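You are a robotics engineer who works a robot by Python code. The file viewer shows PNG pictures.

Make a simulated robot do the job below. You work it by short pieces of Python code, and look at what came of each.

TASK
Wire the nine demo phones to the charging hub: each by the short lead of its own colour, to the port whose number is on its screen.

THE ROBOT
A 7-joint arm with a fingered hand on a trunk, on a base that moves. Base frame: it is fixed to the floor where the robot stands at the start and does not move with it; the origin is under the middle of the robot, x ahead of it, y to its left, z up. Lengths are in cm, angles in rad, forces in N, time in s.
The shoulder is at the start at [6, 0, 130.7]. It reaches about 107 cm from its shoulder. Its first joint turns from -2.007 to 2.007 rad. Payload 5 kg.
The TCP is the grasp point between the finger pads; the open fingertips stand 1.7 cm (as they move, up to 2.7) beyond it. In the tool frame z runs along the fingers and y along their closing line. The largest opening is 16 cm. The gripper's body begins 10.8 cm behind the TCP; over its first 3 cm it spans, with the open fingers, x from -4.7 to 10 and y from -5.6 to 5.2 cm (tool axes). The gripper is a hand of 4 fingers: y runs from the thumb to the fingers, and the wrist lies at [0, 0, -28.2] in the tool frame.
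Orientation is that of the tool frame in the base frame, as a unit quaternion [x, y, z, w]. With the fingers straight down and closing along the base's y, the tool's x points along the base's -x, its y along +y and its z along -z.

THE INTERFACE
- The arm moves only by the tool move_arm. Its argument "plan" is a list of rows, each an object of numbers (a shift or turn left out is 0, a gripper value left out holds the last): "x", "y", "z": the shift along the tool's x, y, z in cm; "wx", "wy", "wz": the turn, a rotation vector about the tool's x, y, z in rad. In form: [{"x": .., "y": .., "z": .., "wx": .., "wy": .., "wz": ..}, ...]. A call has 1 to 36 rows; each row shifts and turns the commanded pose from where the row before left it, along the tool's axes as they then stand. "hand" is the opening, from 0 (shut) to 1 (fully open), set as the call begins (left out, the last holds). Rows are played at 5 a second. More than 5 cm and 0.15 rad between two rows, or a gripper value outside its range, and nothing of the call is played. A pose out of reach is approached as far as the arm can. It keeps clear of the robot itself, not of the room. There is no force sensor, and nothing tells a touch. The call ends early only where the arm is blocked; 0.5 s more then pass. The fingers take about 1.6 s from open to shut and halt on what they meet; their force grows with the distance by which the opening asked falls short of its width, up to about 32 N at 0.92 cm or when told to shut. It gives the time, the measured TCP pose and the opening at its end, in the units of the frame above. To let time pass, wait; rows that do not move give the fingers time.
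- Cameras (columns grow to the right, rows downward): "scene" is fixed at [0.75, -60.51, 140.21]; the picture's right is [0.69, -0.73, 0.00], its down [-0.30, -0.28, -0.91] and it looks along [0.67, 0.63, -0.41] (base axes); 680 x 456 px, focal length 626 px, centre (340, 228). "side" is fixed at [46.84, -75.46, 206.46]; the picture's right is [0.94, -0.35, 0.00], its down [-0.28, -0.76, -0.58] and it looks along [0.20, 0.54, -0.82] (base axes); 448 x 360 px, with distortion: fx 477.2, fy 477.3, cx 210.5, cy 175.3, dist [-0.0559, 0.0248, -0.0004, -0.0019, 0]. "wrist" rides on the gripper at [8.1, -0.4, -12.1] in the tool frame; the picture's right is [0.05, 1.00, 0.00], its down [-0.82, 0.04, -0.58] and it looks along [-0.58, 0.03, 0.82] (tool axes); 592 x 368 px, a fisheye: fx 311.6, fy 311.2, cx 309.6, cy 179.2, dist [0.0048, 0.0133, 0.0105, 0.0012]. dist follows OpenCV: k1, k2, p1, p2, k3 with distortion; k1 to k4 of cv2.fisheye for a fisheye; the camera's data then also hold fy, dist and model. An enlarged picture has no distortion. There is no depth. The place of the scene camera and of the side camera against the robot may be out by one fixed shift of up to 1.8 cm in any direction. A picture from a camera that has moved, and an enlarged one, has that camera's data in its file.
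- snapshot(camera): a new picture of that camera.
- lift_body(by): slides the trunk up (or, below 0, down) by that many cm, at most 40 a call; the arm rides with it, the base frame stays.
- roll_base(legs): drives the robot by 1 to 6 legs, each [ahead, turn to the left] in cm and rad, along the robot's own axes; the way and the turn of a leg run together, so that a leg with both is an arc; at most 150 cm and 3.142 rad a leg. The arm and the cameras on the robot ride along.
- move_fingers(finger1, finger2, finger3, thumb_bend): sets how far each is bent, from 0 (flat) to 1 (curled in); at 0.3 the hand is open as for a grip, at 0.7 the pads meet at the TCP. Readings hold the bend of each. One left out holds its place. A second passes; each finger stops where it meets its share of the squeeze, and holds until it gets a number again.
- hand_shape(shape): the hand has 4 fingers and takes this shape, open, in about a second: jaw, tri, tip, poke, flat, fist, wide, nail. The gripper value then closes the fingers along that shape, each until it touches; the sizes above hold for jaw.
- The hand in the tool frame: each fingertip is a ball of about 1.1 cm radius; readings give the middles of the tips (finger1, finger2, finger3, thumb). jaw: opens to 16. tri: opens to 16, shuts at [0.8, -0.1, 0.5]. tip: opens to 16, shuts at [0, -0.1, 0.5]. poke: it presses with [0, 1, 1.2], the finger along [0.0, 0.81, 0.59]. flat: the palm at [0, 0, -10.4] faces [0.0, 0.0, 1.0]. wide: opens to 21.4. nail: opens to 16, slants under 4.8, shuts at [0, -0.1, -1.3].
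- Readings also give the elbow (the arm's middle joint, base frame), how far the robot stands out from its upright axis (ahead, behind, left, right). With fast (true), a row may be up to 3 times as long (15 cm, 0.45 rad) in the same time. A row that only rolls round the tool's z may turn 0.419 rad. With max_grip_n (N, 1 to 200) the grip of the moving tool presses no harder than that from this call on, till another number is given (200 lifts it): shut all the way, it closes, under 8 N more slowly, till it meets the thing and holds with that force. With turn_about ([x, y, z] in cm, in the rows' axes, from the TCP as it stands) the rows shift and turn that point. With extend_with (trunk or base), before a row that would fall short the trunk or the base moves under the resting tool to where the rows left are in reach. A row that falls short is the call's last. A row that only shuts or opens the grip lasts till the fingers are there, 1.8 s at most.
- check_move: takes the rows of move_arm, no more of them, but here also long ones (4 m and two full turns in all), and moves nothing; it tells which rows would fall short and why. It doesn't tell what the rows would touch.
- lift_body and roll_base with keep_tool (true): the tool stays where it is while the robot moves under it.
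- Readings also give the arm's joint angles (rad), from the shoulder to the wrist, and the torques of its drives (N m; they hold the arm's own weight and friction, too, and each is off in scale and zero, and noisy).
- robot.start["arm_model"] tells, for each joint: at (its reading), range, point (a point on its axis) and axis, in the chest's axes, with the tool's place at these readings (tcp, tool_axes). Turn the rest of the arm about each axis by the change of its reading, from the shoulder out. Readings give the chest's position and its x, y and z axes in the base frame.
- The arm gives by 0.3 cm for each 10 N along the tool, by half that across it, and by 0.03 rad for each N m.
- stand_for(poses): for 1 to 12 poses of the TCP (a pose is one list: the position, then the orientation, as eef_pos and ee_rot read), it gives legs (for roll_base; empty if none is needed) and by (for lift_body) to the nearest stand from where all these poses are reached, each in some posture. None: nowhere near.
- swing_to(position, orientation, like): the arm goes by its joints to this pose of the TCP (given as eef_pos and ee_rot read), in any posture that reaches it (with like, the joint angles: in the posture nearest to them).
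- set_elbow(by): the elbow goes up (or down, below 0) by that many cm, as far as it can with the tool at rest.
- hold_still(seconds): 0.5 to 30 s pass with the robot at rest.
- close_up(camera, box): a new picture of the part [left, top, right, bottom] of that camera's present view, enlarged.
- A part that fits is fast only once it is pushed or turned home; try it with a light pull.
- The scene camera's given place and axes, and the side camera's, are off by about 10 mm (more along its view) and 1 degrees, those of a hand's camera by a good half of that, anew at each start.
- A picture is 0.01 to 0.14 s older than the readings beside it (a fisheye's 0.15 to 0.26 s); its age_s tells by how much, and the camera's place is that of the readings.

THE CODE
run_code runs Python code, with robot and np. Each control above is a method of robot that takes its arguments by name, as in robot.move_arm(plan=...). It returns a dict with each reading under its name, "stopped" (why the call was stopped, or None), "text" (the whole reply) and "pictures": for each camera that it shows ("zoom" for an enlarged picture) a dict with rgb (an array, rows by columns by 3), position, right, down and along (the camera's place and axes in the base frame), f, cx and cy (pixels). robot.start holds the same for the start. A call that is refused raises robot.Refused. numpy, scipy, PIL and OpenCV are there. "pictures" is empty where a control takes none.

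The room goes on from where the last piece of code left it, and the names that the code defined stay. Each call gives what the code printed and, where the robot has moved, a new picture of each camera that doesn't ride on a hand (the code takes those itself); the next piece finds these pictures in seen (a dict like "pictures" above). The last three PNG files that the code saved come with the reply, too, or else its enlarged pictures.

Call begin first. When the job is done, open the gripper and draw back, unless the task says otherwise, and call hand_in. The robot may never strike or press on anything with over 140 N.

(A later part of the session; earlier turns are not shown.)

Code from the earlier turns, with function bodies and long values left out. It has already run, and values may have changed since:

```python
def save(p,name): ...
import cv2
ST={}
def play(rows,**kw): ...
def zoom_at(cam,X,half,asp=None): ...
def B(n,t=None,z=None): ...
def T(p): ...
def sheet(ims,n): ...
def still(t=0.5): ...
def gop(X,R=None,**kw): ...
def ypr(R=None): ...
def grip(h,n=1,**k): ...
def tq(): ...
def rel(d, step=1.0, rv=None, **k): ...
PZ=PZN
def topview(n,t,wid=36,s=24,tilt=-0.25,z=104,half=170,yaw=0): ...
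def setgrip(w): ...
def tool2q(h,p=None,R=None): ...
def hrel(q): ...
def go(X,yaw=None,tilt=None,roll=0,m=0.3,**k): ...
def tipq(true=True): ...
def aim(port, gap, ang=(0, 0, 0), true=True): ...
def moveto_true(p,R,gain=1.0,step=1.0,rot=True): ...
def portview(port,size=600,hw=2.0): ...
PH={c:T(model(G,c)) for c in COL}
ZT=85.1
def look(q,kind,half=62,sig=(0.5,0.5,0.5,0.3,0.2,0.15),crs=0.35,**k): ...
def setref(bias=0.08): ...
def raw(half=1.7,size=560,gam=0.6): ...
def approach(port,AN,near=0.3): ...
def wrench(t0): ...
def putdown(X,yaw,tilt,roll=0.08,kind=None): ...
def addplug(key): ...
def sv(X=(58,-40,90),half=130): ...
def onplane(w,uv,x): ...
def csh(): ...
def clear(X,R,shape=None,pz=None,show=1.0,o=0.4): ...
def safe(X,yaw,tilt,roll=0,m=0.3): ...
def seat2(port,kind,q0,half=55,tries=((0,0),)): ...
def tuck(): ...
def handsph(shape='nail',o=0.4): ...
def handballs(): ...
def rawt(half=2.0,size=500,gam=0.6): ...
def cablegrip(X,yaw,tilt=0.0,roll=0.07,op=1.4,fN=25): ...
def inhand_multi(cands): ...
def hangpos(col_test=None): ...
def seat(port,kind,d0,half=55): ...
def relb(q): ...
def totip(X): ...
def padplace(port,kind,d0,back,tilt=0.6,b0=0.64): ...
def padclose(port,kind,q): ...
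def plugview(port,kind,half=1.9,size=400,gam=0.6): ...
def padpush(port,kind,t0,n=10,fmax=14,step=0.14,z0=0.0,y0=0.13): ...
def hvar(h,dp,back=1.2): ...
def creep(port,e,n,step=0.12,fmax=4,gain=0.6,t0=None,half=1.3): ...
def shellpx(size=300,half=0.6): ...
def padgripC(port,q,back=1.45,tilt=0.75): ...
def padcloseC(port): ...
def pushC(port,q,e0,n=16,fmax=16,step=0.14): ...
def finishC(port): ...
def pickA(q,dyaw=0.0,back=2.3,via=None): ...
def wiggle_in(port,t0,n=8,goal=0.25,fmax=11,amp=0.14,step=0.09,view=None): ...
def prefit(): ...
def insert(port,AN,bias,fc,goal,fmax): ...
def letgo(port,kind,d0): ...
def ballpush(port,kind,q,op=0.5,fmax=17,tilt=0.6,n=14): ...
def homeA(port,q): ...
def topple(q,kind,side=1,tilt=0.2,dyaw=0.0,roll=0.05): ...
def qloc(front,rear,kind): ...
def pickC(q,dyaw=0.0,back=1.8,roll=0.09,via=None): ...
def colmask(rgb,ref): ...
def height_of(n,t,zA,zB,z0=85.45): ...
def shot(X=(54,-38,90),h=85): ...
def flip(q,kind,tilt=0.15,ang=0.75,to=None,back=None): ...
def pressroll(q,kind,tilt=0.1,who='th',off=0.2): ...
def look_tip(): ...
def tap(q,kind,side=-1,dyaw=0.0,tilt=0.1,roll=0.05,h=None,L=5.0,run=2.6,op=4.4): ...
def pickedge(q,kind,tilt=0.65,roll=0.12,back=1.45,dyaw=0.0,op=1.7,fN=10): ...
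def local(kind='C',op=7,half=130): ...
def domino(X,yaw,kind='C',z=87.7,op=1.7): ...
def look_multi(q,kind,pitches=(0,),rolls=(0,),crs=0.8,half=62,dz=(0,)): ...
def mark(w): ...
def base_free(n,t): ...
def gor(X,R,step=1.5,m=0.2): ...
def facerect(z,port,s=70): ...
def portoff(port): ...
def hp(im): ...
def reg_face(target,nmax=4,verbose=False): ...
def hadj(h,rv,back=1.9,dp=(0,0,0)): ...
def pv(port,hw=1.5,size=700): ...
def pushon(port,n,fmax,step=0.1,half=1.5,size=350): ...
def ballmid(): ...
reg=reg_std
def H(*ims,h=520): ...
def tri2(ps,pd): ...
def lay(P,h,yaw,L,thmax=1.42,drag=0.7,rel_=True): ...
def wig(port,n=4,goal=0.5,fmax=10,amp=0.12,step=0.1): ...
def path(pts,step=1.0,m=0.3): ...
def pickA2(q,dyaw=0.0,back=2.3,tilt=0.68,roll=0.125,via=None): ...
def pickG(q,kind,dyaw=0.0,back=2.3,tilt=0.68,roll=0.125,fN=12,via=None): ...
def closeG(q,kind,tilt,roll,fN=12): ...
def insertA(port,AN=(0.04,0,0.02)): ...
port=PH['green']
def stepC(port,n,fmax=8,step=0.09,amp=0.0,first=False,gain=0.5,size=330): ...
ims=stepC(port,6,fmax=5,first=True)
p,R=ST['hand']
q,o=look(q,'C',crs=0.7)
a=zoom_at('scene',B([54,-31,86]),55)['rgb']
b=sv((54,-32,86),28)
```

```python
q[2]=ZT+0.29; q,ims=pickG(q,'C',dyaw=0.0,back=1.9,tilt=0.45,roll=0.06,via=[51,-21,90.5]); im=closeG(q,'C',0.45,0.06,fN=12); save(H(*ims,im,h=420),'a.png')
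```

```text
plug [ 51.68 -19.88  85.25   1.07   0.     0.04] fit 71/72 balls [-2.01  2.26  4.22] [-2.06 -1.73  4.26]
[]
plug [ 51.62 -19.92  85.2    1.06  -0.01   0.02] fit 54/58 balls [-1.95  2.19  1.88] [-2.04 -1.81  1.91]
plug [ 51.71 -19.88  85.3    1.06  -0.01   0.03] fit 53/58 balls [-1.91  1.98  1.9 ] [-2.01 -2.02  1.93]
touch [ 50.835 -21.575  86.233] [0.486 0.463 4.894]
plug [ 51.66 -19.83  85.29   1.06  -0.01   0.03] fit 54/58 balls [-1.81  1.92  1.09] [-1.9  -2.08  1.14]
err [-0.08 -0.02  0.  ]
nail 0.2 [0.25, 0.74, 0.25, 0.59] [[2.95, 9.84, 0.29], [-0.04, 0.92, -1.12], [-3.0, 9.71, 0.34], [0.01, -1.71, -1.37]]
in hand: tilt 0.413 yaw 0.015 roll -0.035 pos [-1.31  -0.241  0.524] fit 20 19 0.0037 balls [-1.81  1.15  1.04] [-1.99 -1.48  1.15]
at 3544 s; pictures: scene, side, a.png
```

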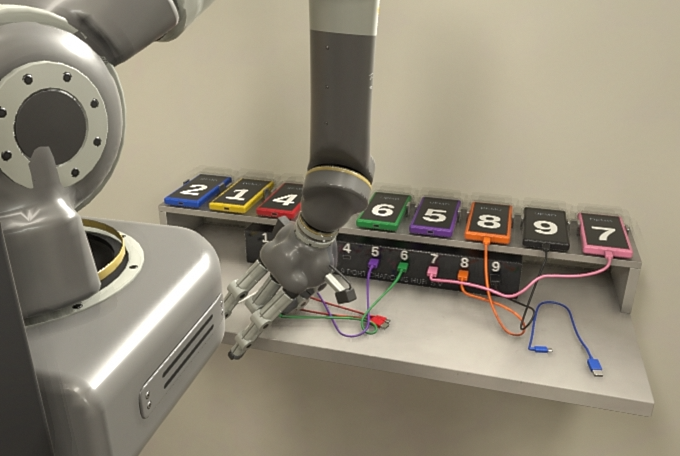

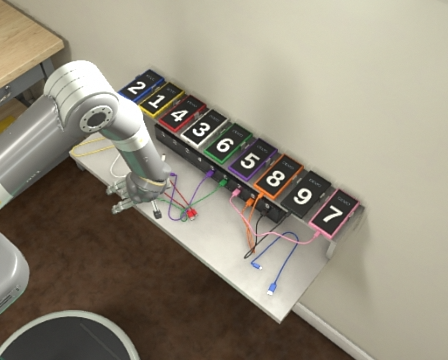

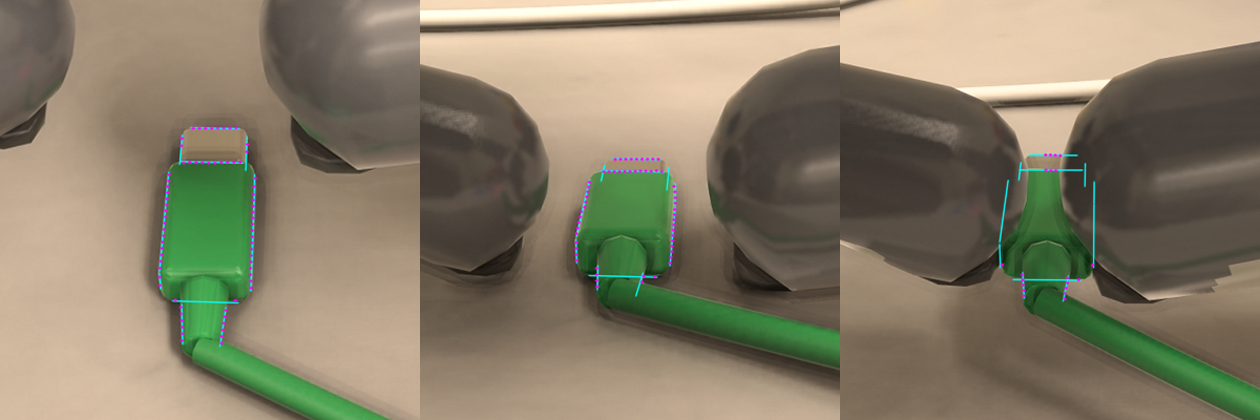

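```python
def toC(port,via):
    play([{}],max_grip_n=15)
    for X,y in via: go(X,y,0.45,0.05,step=1.5,astep=0.08,m=None if X[2]<90 else 0.3)
    go(port+[-7.5,0,1.2],0,0.45,0.05,step=1.5,astep=0.08); still(); print(ST['r']['joint angles'])
    a=prefit(); setref(0.1); AN=(0,0,0); p,R=aim(port,-0.25,ang=AN); print(ypr(R),clear(T(p+R@PZ),R,o=0.1,show=0.5))
    p,R=aim(port,2.0,ang=AN); gop(T(p+R@PZ),R,step=1.5); still(); e=approach(port,AN,near=0.35); c=portview(port,size=600,hw=1.4); print(ST['r']['joint angles']); return H(a,c,h=560)
im=toC(port,[([52,-25,93],0.9),([56,-31,97],0.3)]); save(im,'a.png')
```

```text
[0.436, 0.805, 0.25, 1.923, -1.29, 0.023, -0.56]
fingers 12.88 [0.01, 0.74, 0.01, 0.86] [[3.0, 12.51, -1.47], [-0.02, 1.11, -1.07], [-3.0, 12.51, -1.49], [0.01, -1.71, -1.37]]
in hand: tilt 0.408 yaw -0.016 roll -0.058 pos [-1.345 -0.263  0.574] fit 30 26 0.004 balls [-1.89  1.28  1.06] [-1.99 -1.55  1.16]
[0.016 0.409 0.058] []
tip [-2.16 -0.08 -0.19] ang [0.   0.01 0.01] | out 1.53 tilt 0.408 fit 0/0 reg 4 0.129
hand [0.016 0.409 0.058] []
tip [-0.74  0.02  0.09] ang [-0.01 -0.   -0.01] | out 1.53 tilt 0.408 fit 0/0 reg 4 0.005
tip [-0.32  0.04  0.07] ang [-0.01 -0.   -0.01] | out 1.53 tilt 0.408 fit 0/0 reg 4 0.004
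[0.658, 0.956, 0.59, 1.745, -1.225, 0.367, -0.958]
at 3557 s; pictures: scene, side, a.png
```

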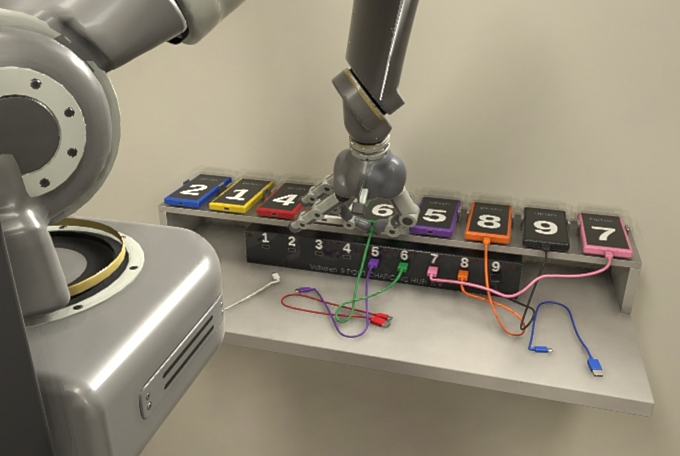

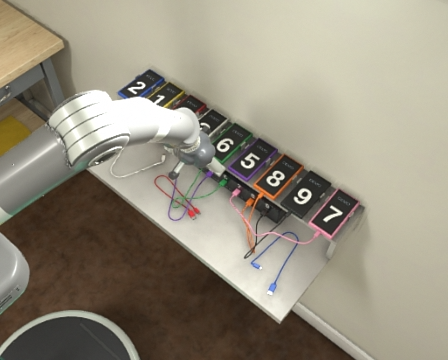

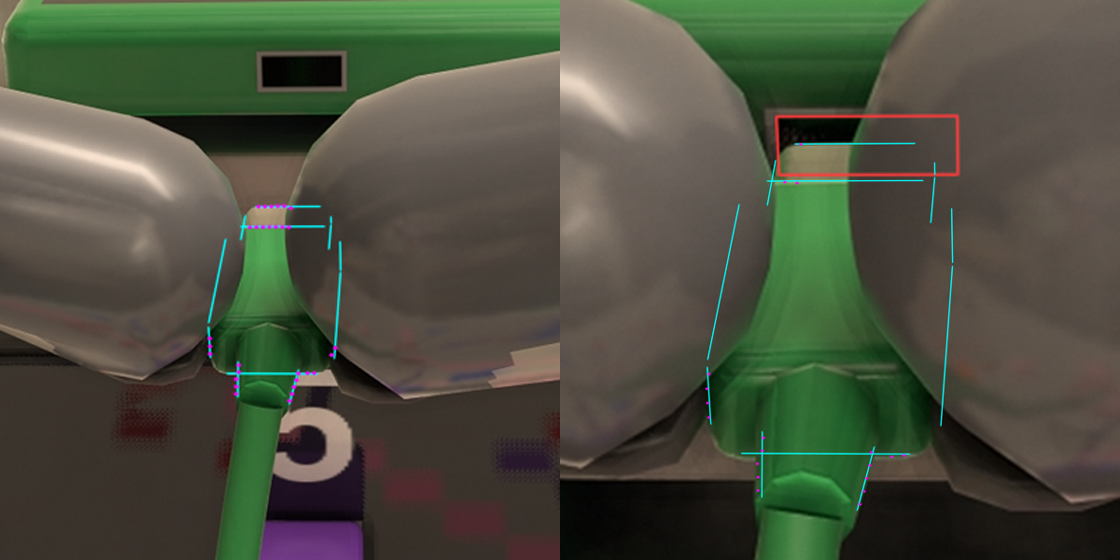

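```python
ims=stepC(port,8,fmax=6,first=True); save(sheet(ims,4),'a.png')
```

```text
F [-0.4 -0.2  0.3] tip [-0.22 -0.02 -0.02] 0.003
F [ 0.  -0.4 -0.2] tip [-0.13  0.   -0.01] 0.004
F [ 0.7 -0.3 -0.5] tip [-0.13  0.   -0.01] 0.004
F [-1.8 -0.3 -0.1] tip [-0.03  0.01 -0.02] 0.004
F [-2.9  0.3 -0.7] tip [ 0.08  0.   -0.03] 0.005
F [-4.6  1.2 -0.4] tip [ 0.09 -0.01  0.01] 0.004
F [-3.5 -0.5 -0.9] tip [ 0.09  0.   -0.02] 0.005
F [-5.8 -1.4  0.4] tip [ 0.12  0.01 -0.04] 0.005
at 3564 s; pictures: scene, side, a.png
```

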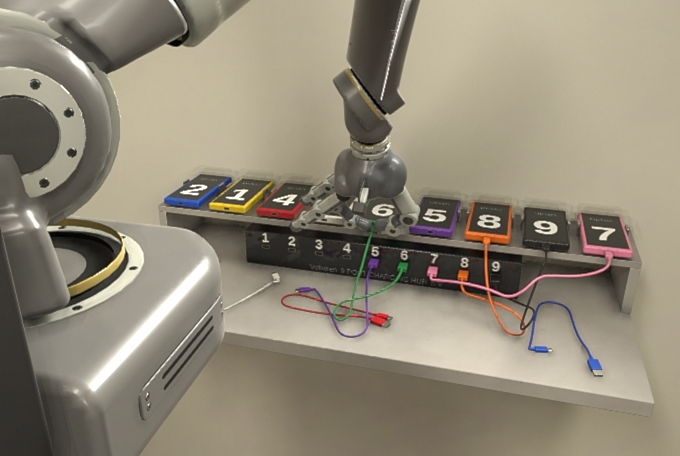

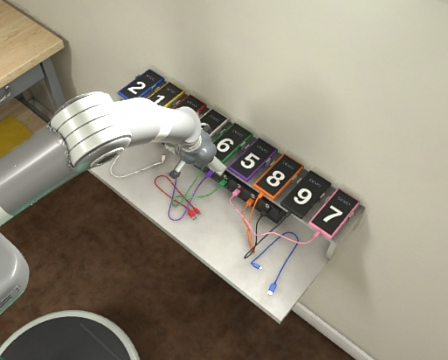

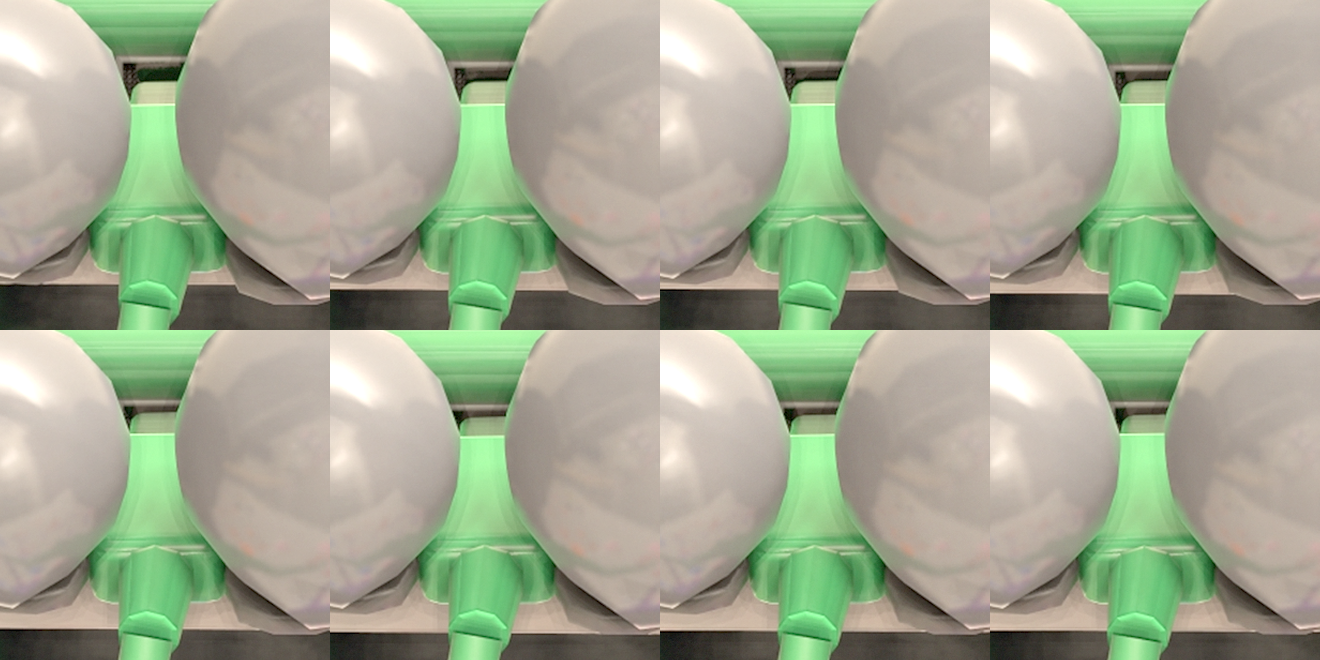

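```python
ims=stepC(port,6,fmax=10,amp=0.1); save(sheet(ims,3),'a.png')
```

```text
F [-5.7 -1.1 -0.8] tip [ 0.13  0.02 -0.01] 0.004
F [-3.9  0.5  0.1] tip [ 0.42 -0.04  0.06] 0.004
at 3567 s; pictures: scene, side, a.png
```

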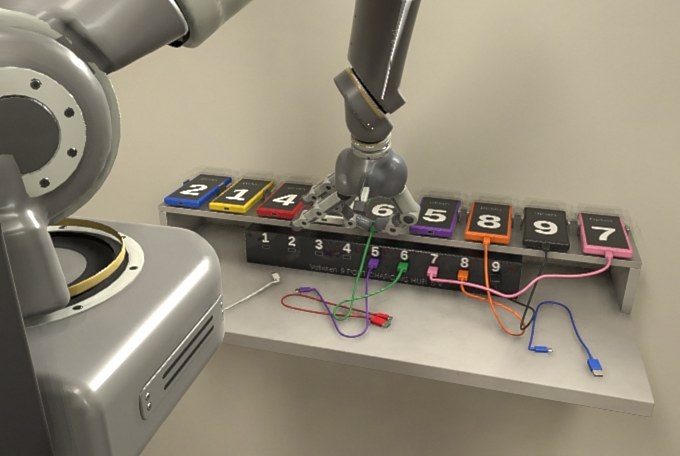

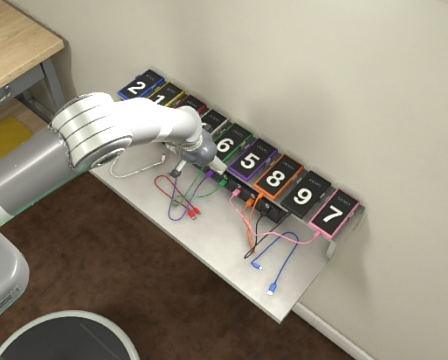

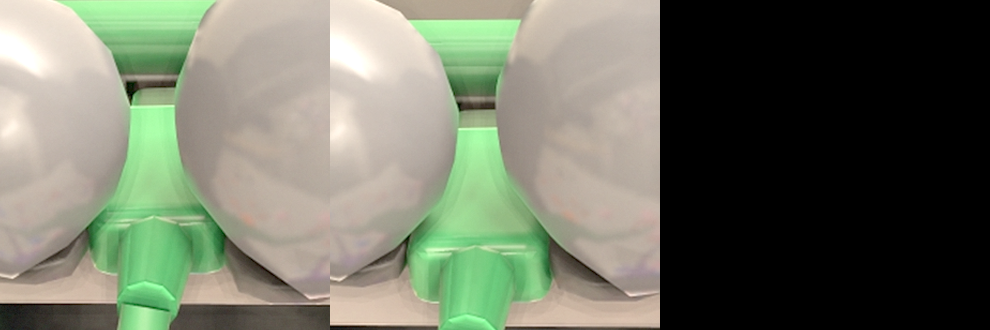

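```python
q,o=seat(port,'C',0.12); print(q-np.r_[port,0,0,0],relb(q)); save(H(o['im'],plugview(port,'C',half=1.3,size=600),h=600),'a.png')
```

```text
gap to face 0.58 (in 0.14) ang [-0.03  0.02  0.  ] fit 9/10
[-0.581  0.019 -0.009 -0.028  0.016  0.   ] [array([-1.6 ,  1.18,  1.17]), array([-1.76, -1.39,  1.3 ])]
at 3567 s; pictures: a.png
```

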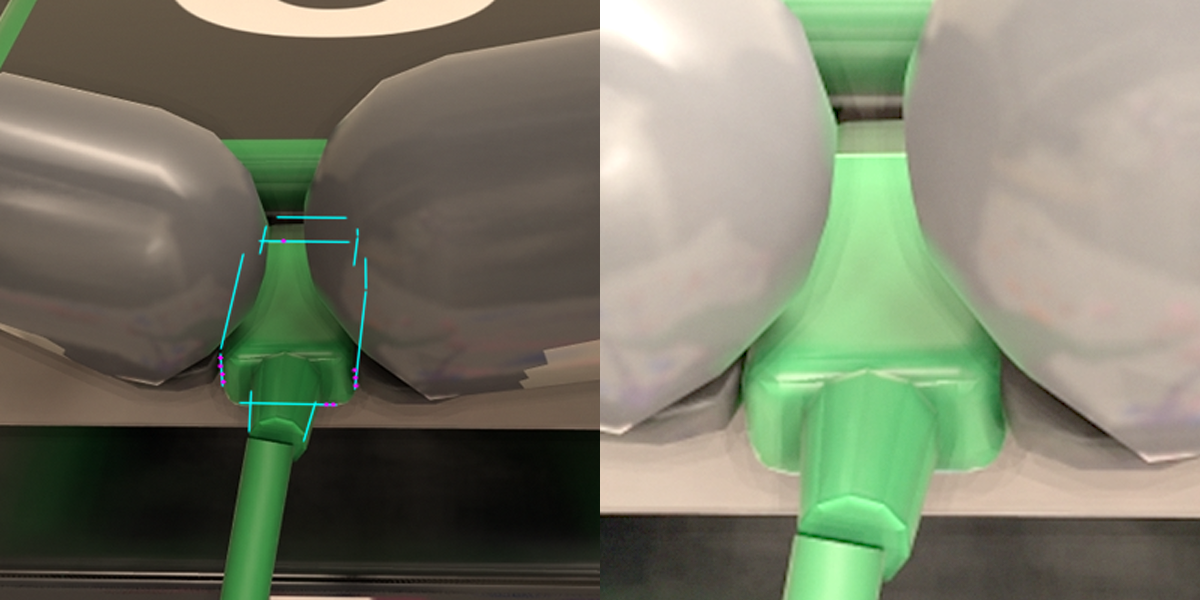

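```python
ims=stepC(port,4,fmax=10,amp=0.16,step=0.07); ims.append(raw(half=1.3,size=330)); save(sheet(ims,3),'a.png')
```

```text
F [-3.8 -2.  -0.1] tip [ 0.43 -0.    0.04] 0.004
F [-5.1  1.1 -0.3] tip [ 0.44 -0.02  0.03] 0.004
F [-5.5 -3.1  0.6] tip [ 0.44 -0.01  0.02] 0.002
F [-5.9  1.5 -0.4] tip [ 0.58 -0.05 -0.01] 0.005
at 3572 s; pictures: scene, side, a.png
```

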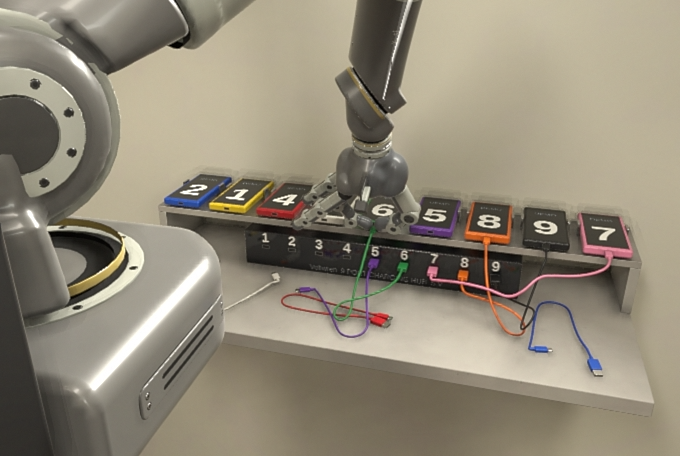

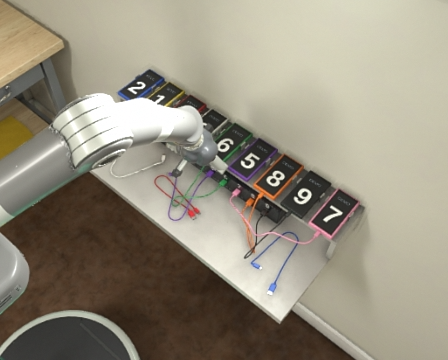

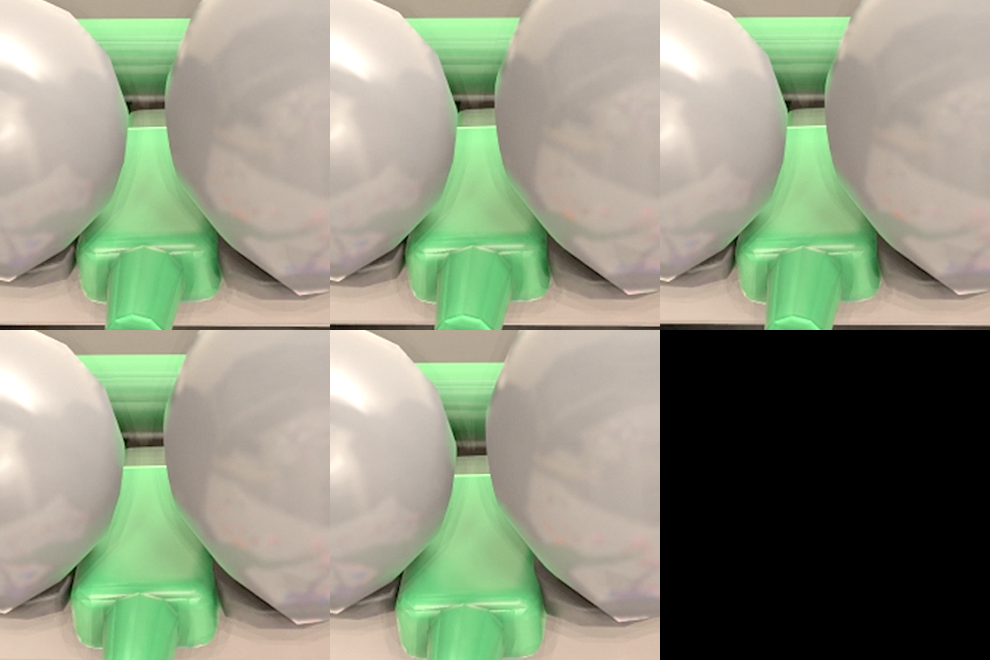

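```python
q,o=letgo(port,'C',0.15); print(q-np.r_[port,0,0,0]); save(H(o['im'],plugview(port,'C',half=1.8,size=500),h=500),'a.png')
```

```text
unloaded [-0.2 -2.8 -0.9 -0.  -0.2 -0. ]
gap to face 0.57 (in 0.15) ang [-0.05  0.05 -0.01] fit 55/55
[-0.573  0.032 -0.018 -0.054  0.053 -0.015]
at 3575 s; pictures: scene, side, a.png
```

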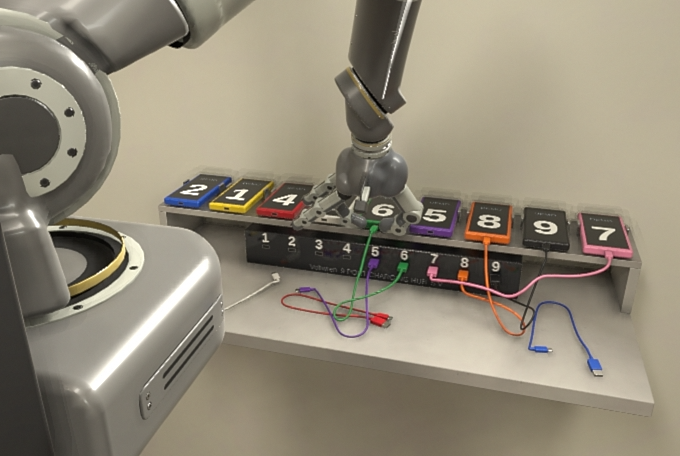

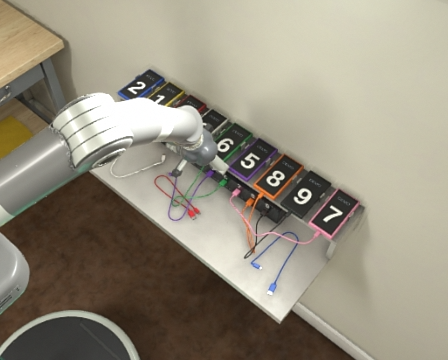

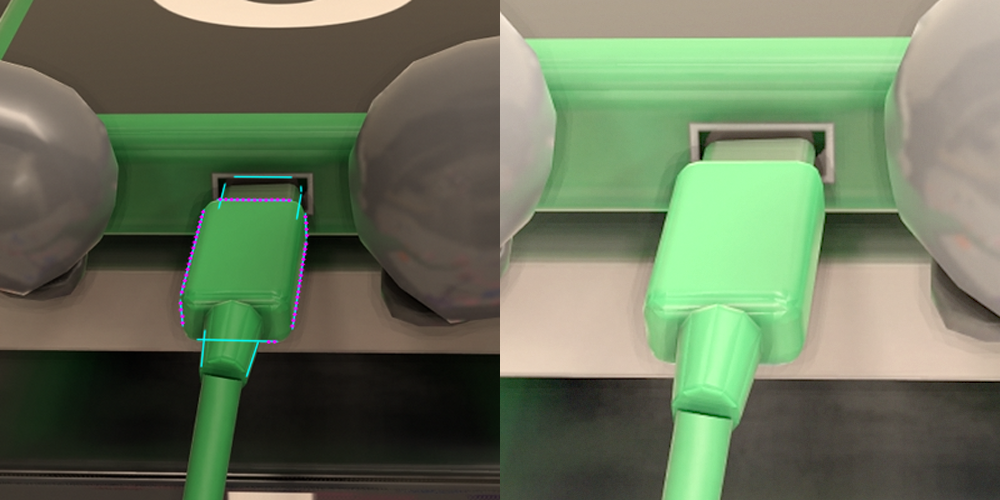

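```python
q,o=padgripC(port,q); a=o['im']; e0,b=padcloseC(port); ims=pushC(port,q,e0); save(sheet([cv2.resize(a,(300,300)),b]+ims,4),'a.png')
```

```text
clear [('f2', 'phones', 0.28), ('th', 'phones', 0.03)]
gap to face 0.57 (in 0.15) ang [-0.06  0.08 -0.03] fit 39/39
at [-0.02  0.04  0.02] [array([-1.64,  2.28,  0.17]), array([-1.34, -2.  , -0.1 ])] [ 0.02 -0.22 -0.04]
gap to face 0.52 (in 0.20) ang [-0.07  0.08 -0.03] fit 38/39
at [-0.04 -0.19 -0.02] [array([-1.72,  2.03,  0.13]), array([-1.39, -2.25, -0.13])] [ 0.04  0.03 -0.  ]
fingers 12.99 [0.0, 0.74, 0.0, 0.87] [[3.05, 12.56, -1.6], [-0.06, 1.11, -1.2], [-2.98, 12.65, -1.59], [-0.01, -1.56, -1.55]]
F [ 1.6 -0.1 -0.5  0.  -0.1  0.1] [-2.06  0.02 -0.12] [-1.95  0.   -0.17]
F [-2.6 -0.6 -1. ] [-1.97  0.06 -0.1 ] 0.002
F [-4.2  0.4 -2.6] [-1.93  0.04 -0.06] 0.002
F [-7.6  1.8 -2.2] [-1.86 -0.   -0.03] 0.002
F [-8.5  1.  -3. ] [-1.82 -0.01 -0.02] 0.002
F [-11.5   1.9  -2.4] [-1.75 -0.04 -0.03] 0.003
F [-12.3   3.2  -3. ] [-1.72 -0.05 -0.04] 0.003
F [-14.6   3.2  -3.6] [-1.66 -0.05 -0.04] 0.002
F [-11.3   2.5  -4.8] [-1.36 -0.04 -0.03] 0.002
F [-12.3   3.2  -4.8] [-1.34 -0.06 -0.04] 0.003
F [-14.7   4.6  -6.1] [-1.31 -0.08 -0.03] 0.003
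at 3596 s; pictures: scene, side, a.png
```

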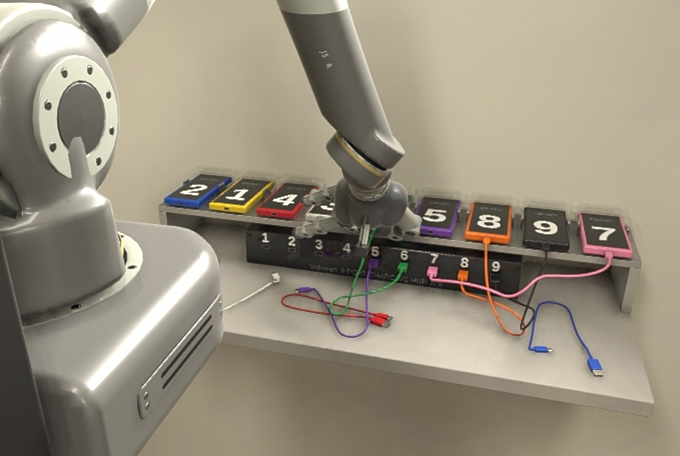

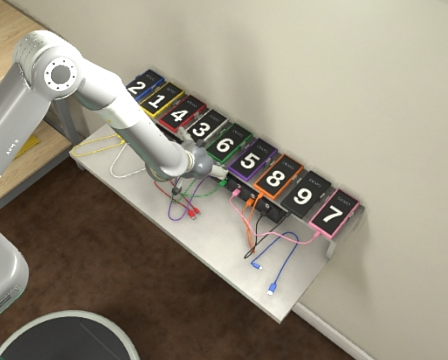

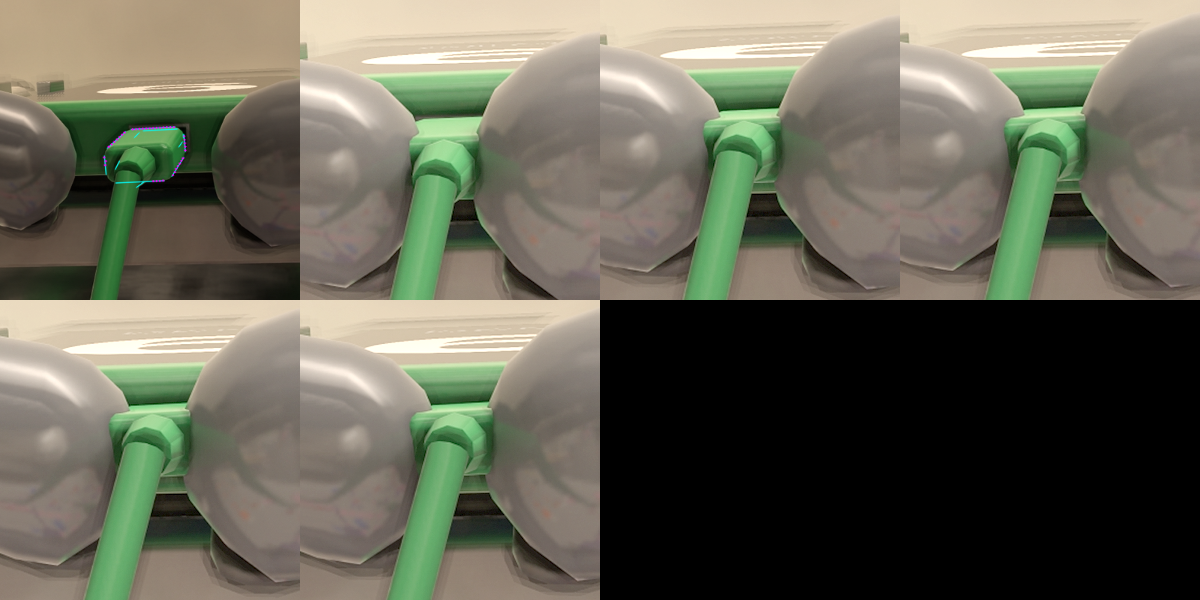

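```python
im=finishC(port); save(im,'a.png')
```

```text
unloaded [-2.8  0.4 -3.3 -0.1  0.  -0. ]
gap to face -0.00 (in 0.72) ang [-0.    0.   -0.05] fit 45/45
at 3607 s; pictures: scene, side, a.png
```

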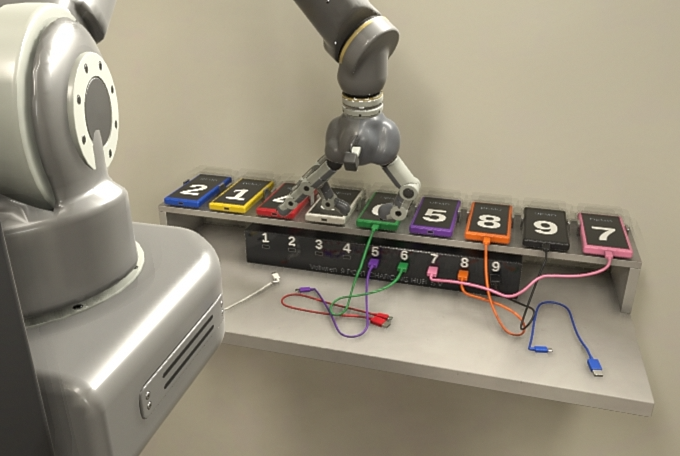

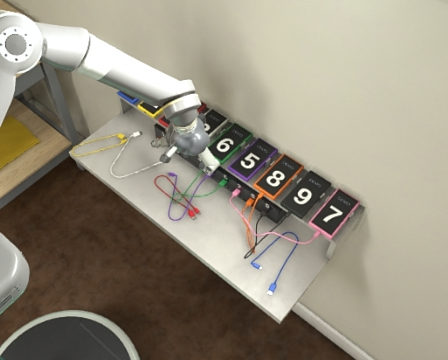

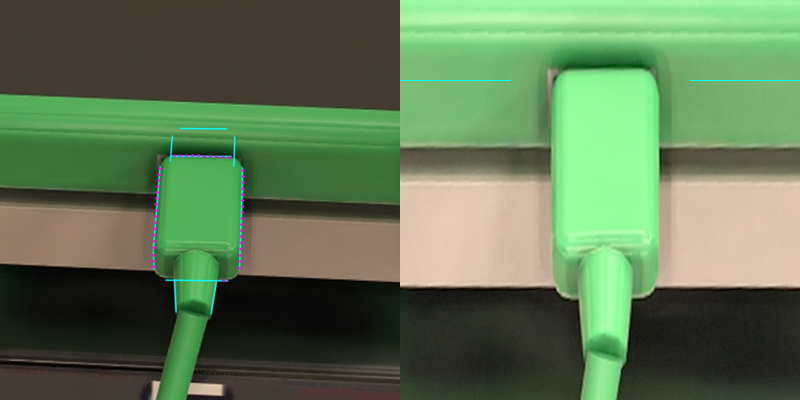

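```python
addplug('green'); go([54,-26,106],0,0.1,0); setgrip(14); im=topview(52,-24,36,32,z=106,half=180); ST['yaw']=0; save(im,'a.png'); save(zoom_at('scene',B([56,-30,88]),75)['rgb'],'b.png')
```

```text
at 3611 s; pictures: scene, side, a.png, b.png
```

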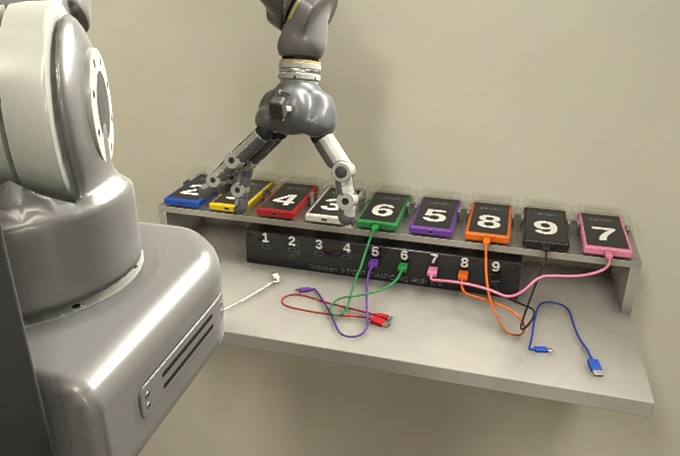

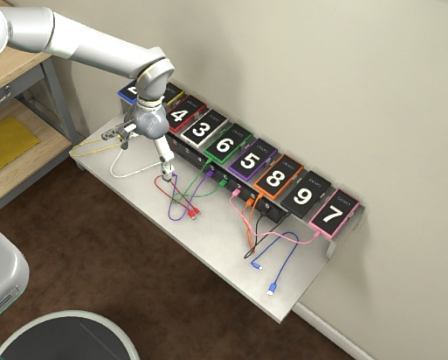

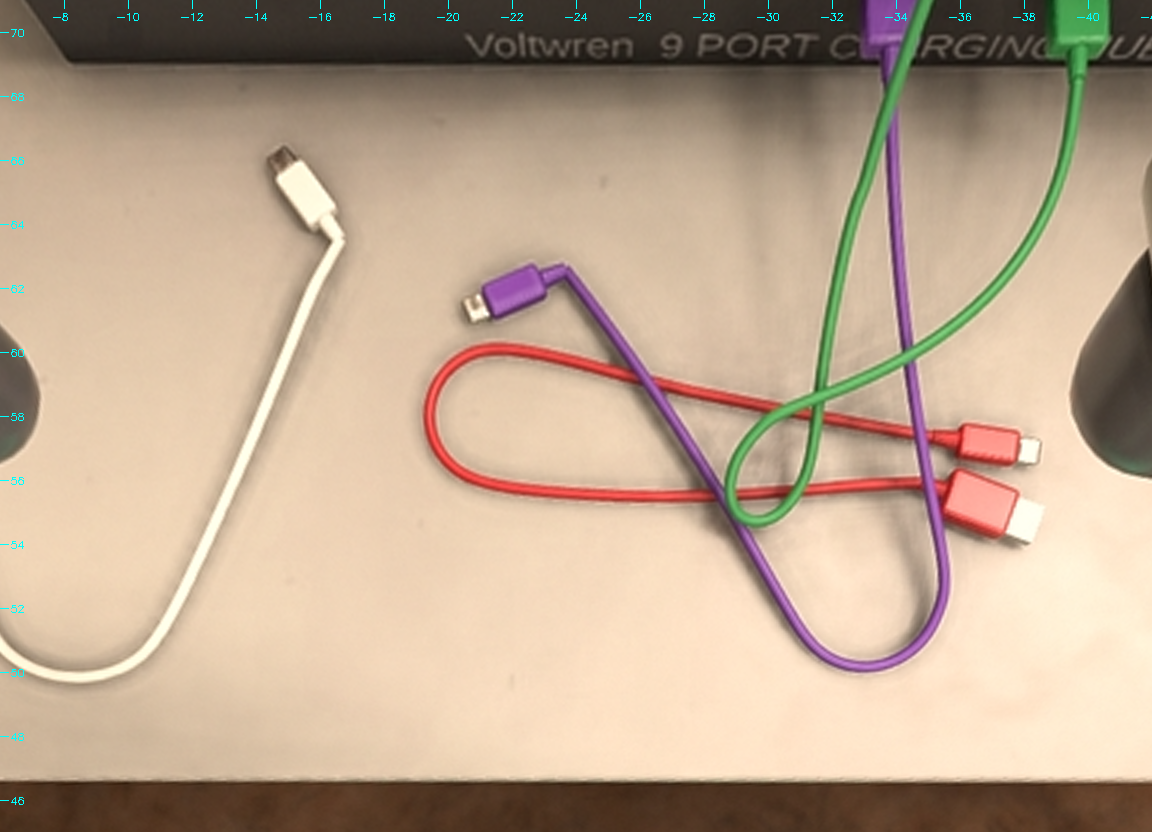

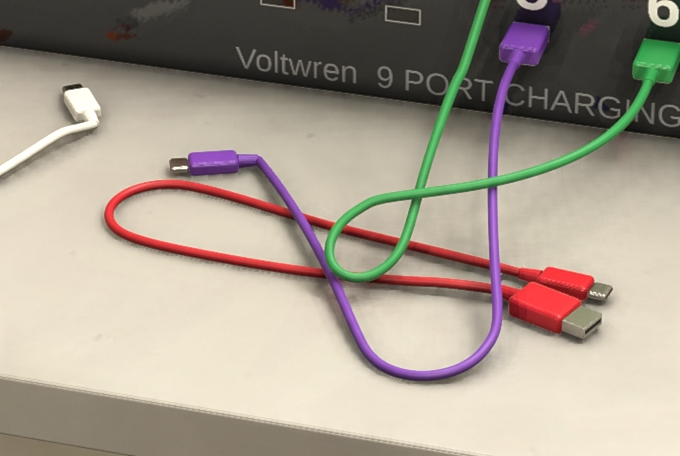

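```python
setgrip(1.4); go([59,-24,100],0.6,0,0.06)
im=cablegrip((60.95,-24.95),0.6,0.0,0.06,fN=14); save(im,'a.png')
go([60,-23.5,90.5],0.7,0,0.03,step=0.6,m=None); go([56,-21.5,91.3],1.05,0,0,step=0.8); go([50.8,-20.5,91.3],1.5,0,0,step=0.8); still(1); a=zoom_at('scene',B([53,-25,88]),75)['rgb']; b=raw(half=3.5,size=450); save(H(a,b,h=450),'b.png')
```

```text
[]
touch [ 60.951 -24.849  86.242] [0.045 0.668 1.691]
nail 0.0 [0.18, 0.75, 0.14, 0.83] [[2.99, 10.62, -0.1], [0.01, 0.86, -1.12], [-3.0, 11.02, -0.39], [0.03, -1.01, -1.33]]
at 3640 s; pictures: scene, side, a.png, b.png
```

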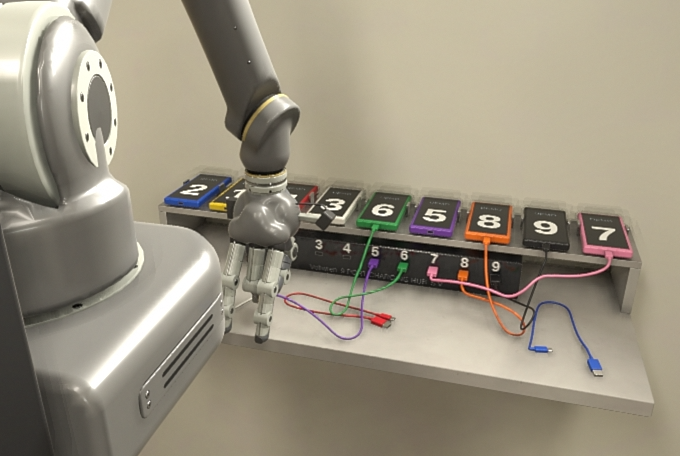

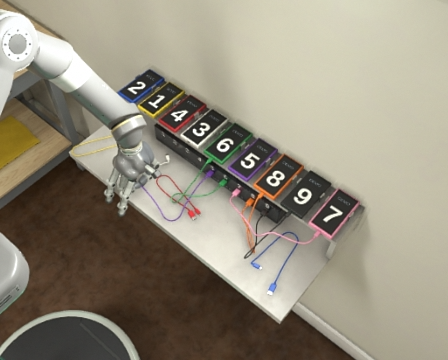

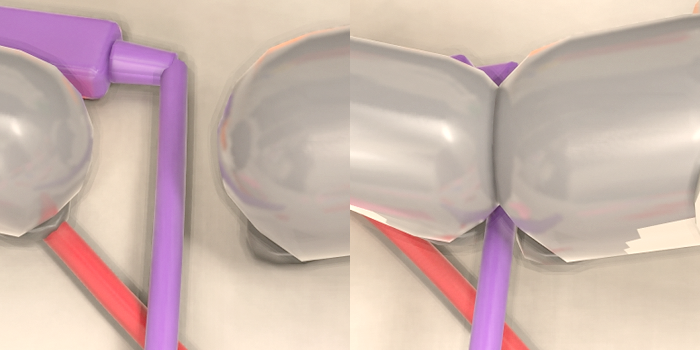

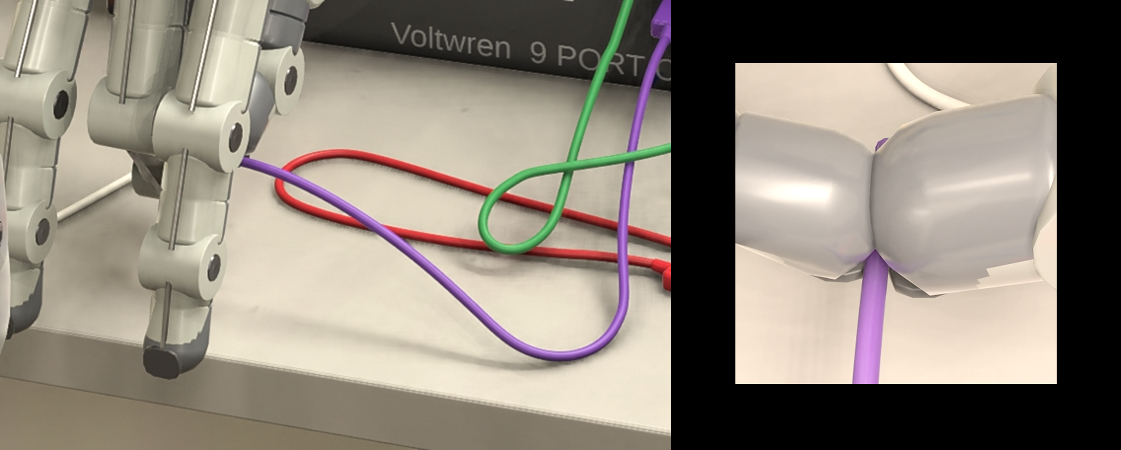

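```python
path([[50.4,-19.3,90.5],[50.4,-19.3,89.2],[50.5,-20,88.4],[50.6,-21.2,87.6],[50.6,-22.5,86.9],[50.4,-23.5,86.6]],0.4,m=0.0); still(); grip(1.4/16,max_grip_n=200); still(); rel([0,0,1.5],0.6); rel([0,0,3],1); go([51,-20,92],1.4,0.05,0.03); im=local(op=8); save(cv2.resize(im,(600,600)),'a.png')
```

```text
at 3652 s; pictures: scene, side, a.png
```

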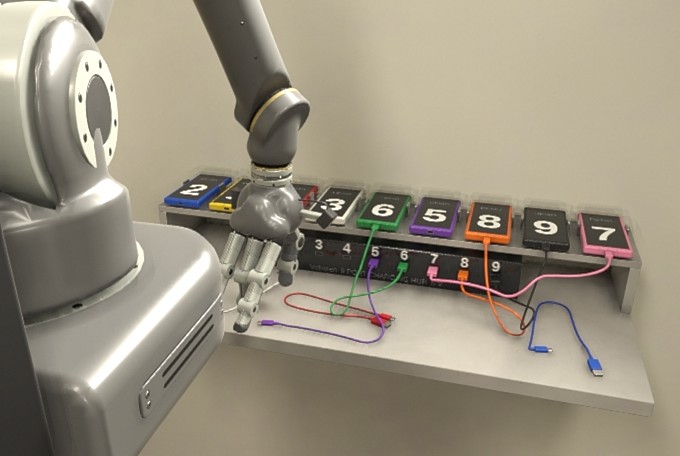

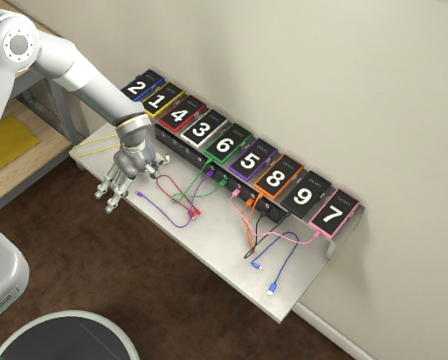

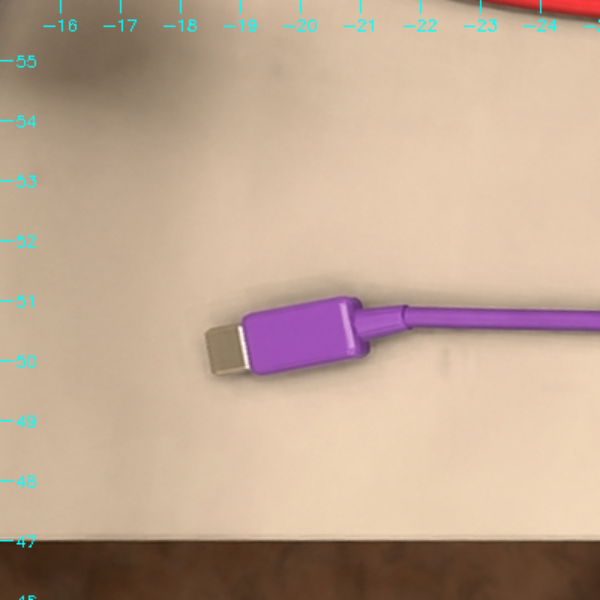

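```python
q=qloc((245/1.5,345/1.5),(362/1.5,327/1.5),'C'); print(q)
q,ims=pickG(q,'C',dyaw=-0.1,back=1.9,tilt=0.45,roll=0.06,via=[50.5,-21,91]); im=closeG(q,'C',0.45,0.06,fN=12); save(H(*ims,im,h=420),'a.png')
```

```text
[ 50.314 -19.5    85.39    1.723  -0.03    0.   ]
plug [ 50.18 -19.3   85.47   1.75  -0.04   0.  ] fit 71/72 balls [-2.37  2.09  3.88] [-3.02 -2.1   3.69]
[]
plug [ 50.28 -19.37  85.37   1.76  -0.02   0.  ] fit 58/58 balls [-1.79  2.09  1.96] [-2.44 -2.1   1.85]
plug [ 50.29 -19.24  85.36   1.75  -0.02   0.  ] fit 56/59 balls [-1.65  2.    1.91] [-2.29 -2.2   1.79]
touch [ 50.677 -20.964  86.379] [1.195 0.381 5.286]
plug [ 50.25 -19.28  85.33   1.76  -0.02   0.  ] fit 56/58 balls [-1.54  1.98  1.02] [-2.22 -2.17  0.91]
err [-0.04 -0.06  0.  ]
nail 0.19 [0.24, 0.74, 0.25, 0.59] [[2.98, 9.85, 0.32], [0.0, 1.05, -1.19], [-3.01, 9.63, 0.43], [0.02, -1.59, -1.41]]
in hand: tilt 0.397 yaw 0.010 roll -0.034 pos [-1.346 -0.296  0.349] fit 20 20 0.0023 balls [-1.82  1.33  0.94] [-1.95 -1.31  1.05]
at 3672 s; pictures: scene, side, a.png
```

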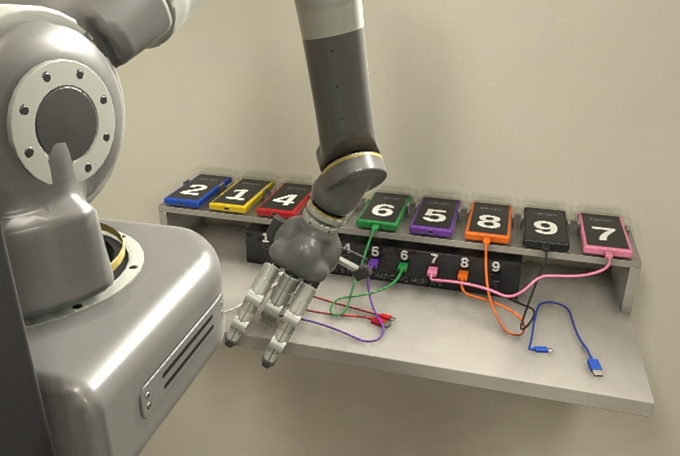

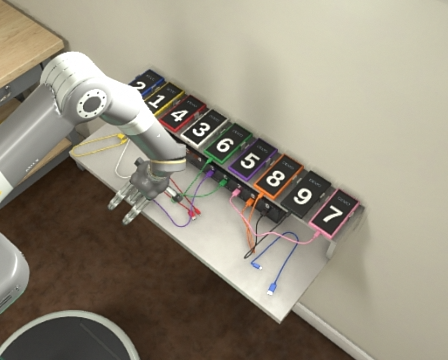

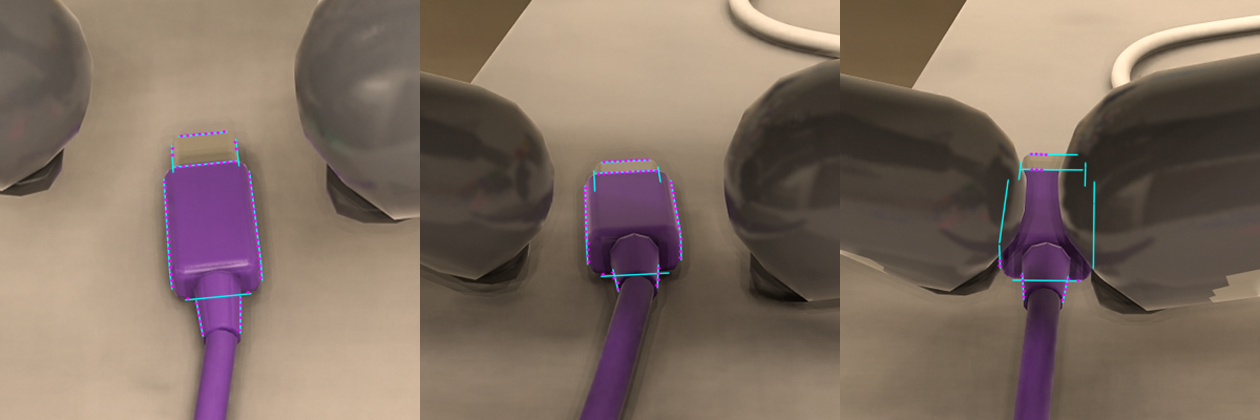

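```python
port=PH['purple']; im=toC(port,[([51,-22,94],1.4),([54,-30,100],0.7),([58,-40,100],0.1)]); save(im,'a.png')
```

```text
[0.337, 0.824, -0.079, 1.841, -1.733, -0.297, 0.033]
fingers 12.84 [0.02, 0.74, 0.0, 0.86] [[3.01, 12.47, -1.46], [-0.07, 1.01, -1.07], [-3.04, 12.55, -1.55], [0.02, -1.59, -1.41]]
in hand: tilt 0.374 yaw -0.004 roll -0.046 pos [-1.383 -0.286  0.345] fit 18 17 0.0026 balls [-1.74  1.25  0.9 ] [-1.94 -1.36  1.06]
[0.004 0.374 0.046] []
tip [-1.98  0.15  0.03] ang [-0.  0. -0.] | out 1.44 tilt 0.374 fit 0/0 reg 4 0.005
hand [0.004 0.374 0.046] []
tip [-0.86 -0.06 -0.05] ang [-0.  0. -0.] | out 1.44 tilt 0.374 fit 0/0 reg 4 0.005
tip [-0.36  0.    0.05] ang [-0.   -0.01  0.  ] | out 1.44 tilt 0.374 fit 0/0 reg 4 0.004
[0.127, 0.93, -0.321, 1.621, -1.972, -0.536, 0.553]
at 3686 s; pictures: scene, side, a.png
```

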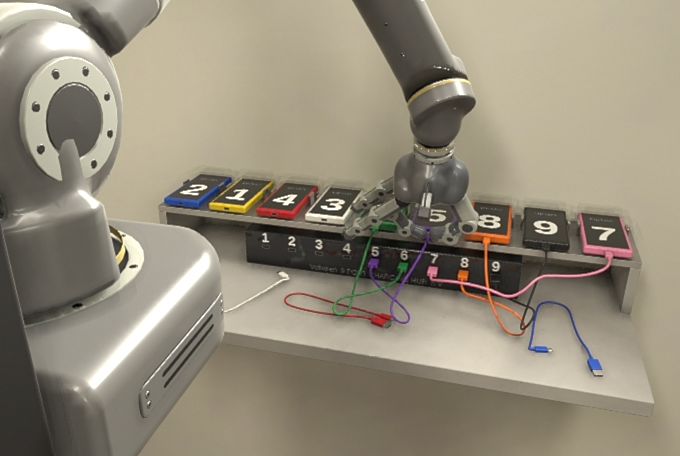

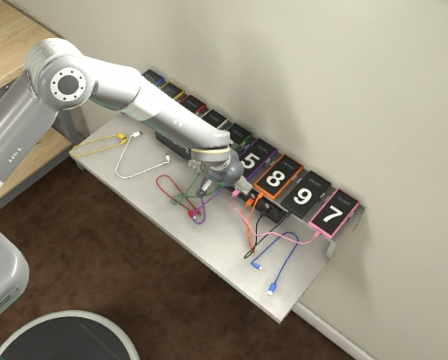

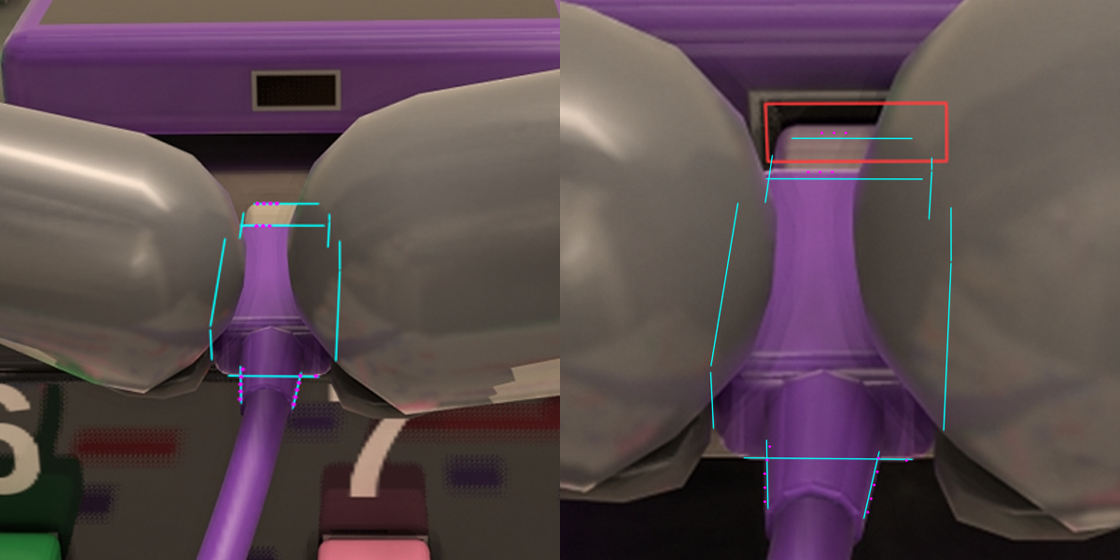

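```python
ST['hand']=hadj(ST['hand'],[0,-0.035,0]); reg(port); e,a=tipq(); e=e-port; print(e,a)
p,R=aim(port,0.33,ang=(0,0,0)); moveto_true(p,R); still(); reg(port); print(tipq()[0]-port,tipq()[1])
ims=stepC(port,9,fmax=6,first=True); save(sheet(ims,5),'a.png')
```

```text
[-0.365 -0.003  0.146] [-0.004  0.029  0.004]
[-0.321 -0.03  -0.047] [ 0.002  0.001 -0.003]
F [-2.2 -1.  -0.5] tip [-0.26  0.05 -0.06] 0.003
F [-5.2  1.1 -0.8] tip [-0.25  0.06  0.01] 0.004
F [-6.3  0.4 -0.3] tip [-0.24  0.02  0.02] 0.004
at 3690 s; pictures: scene, side, a.png
```

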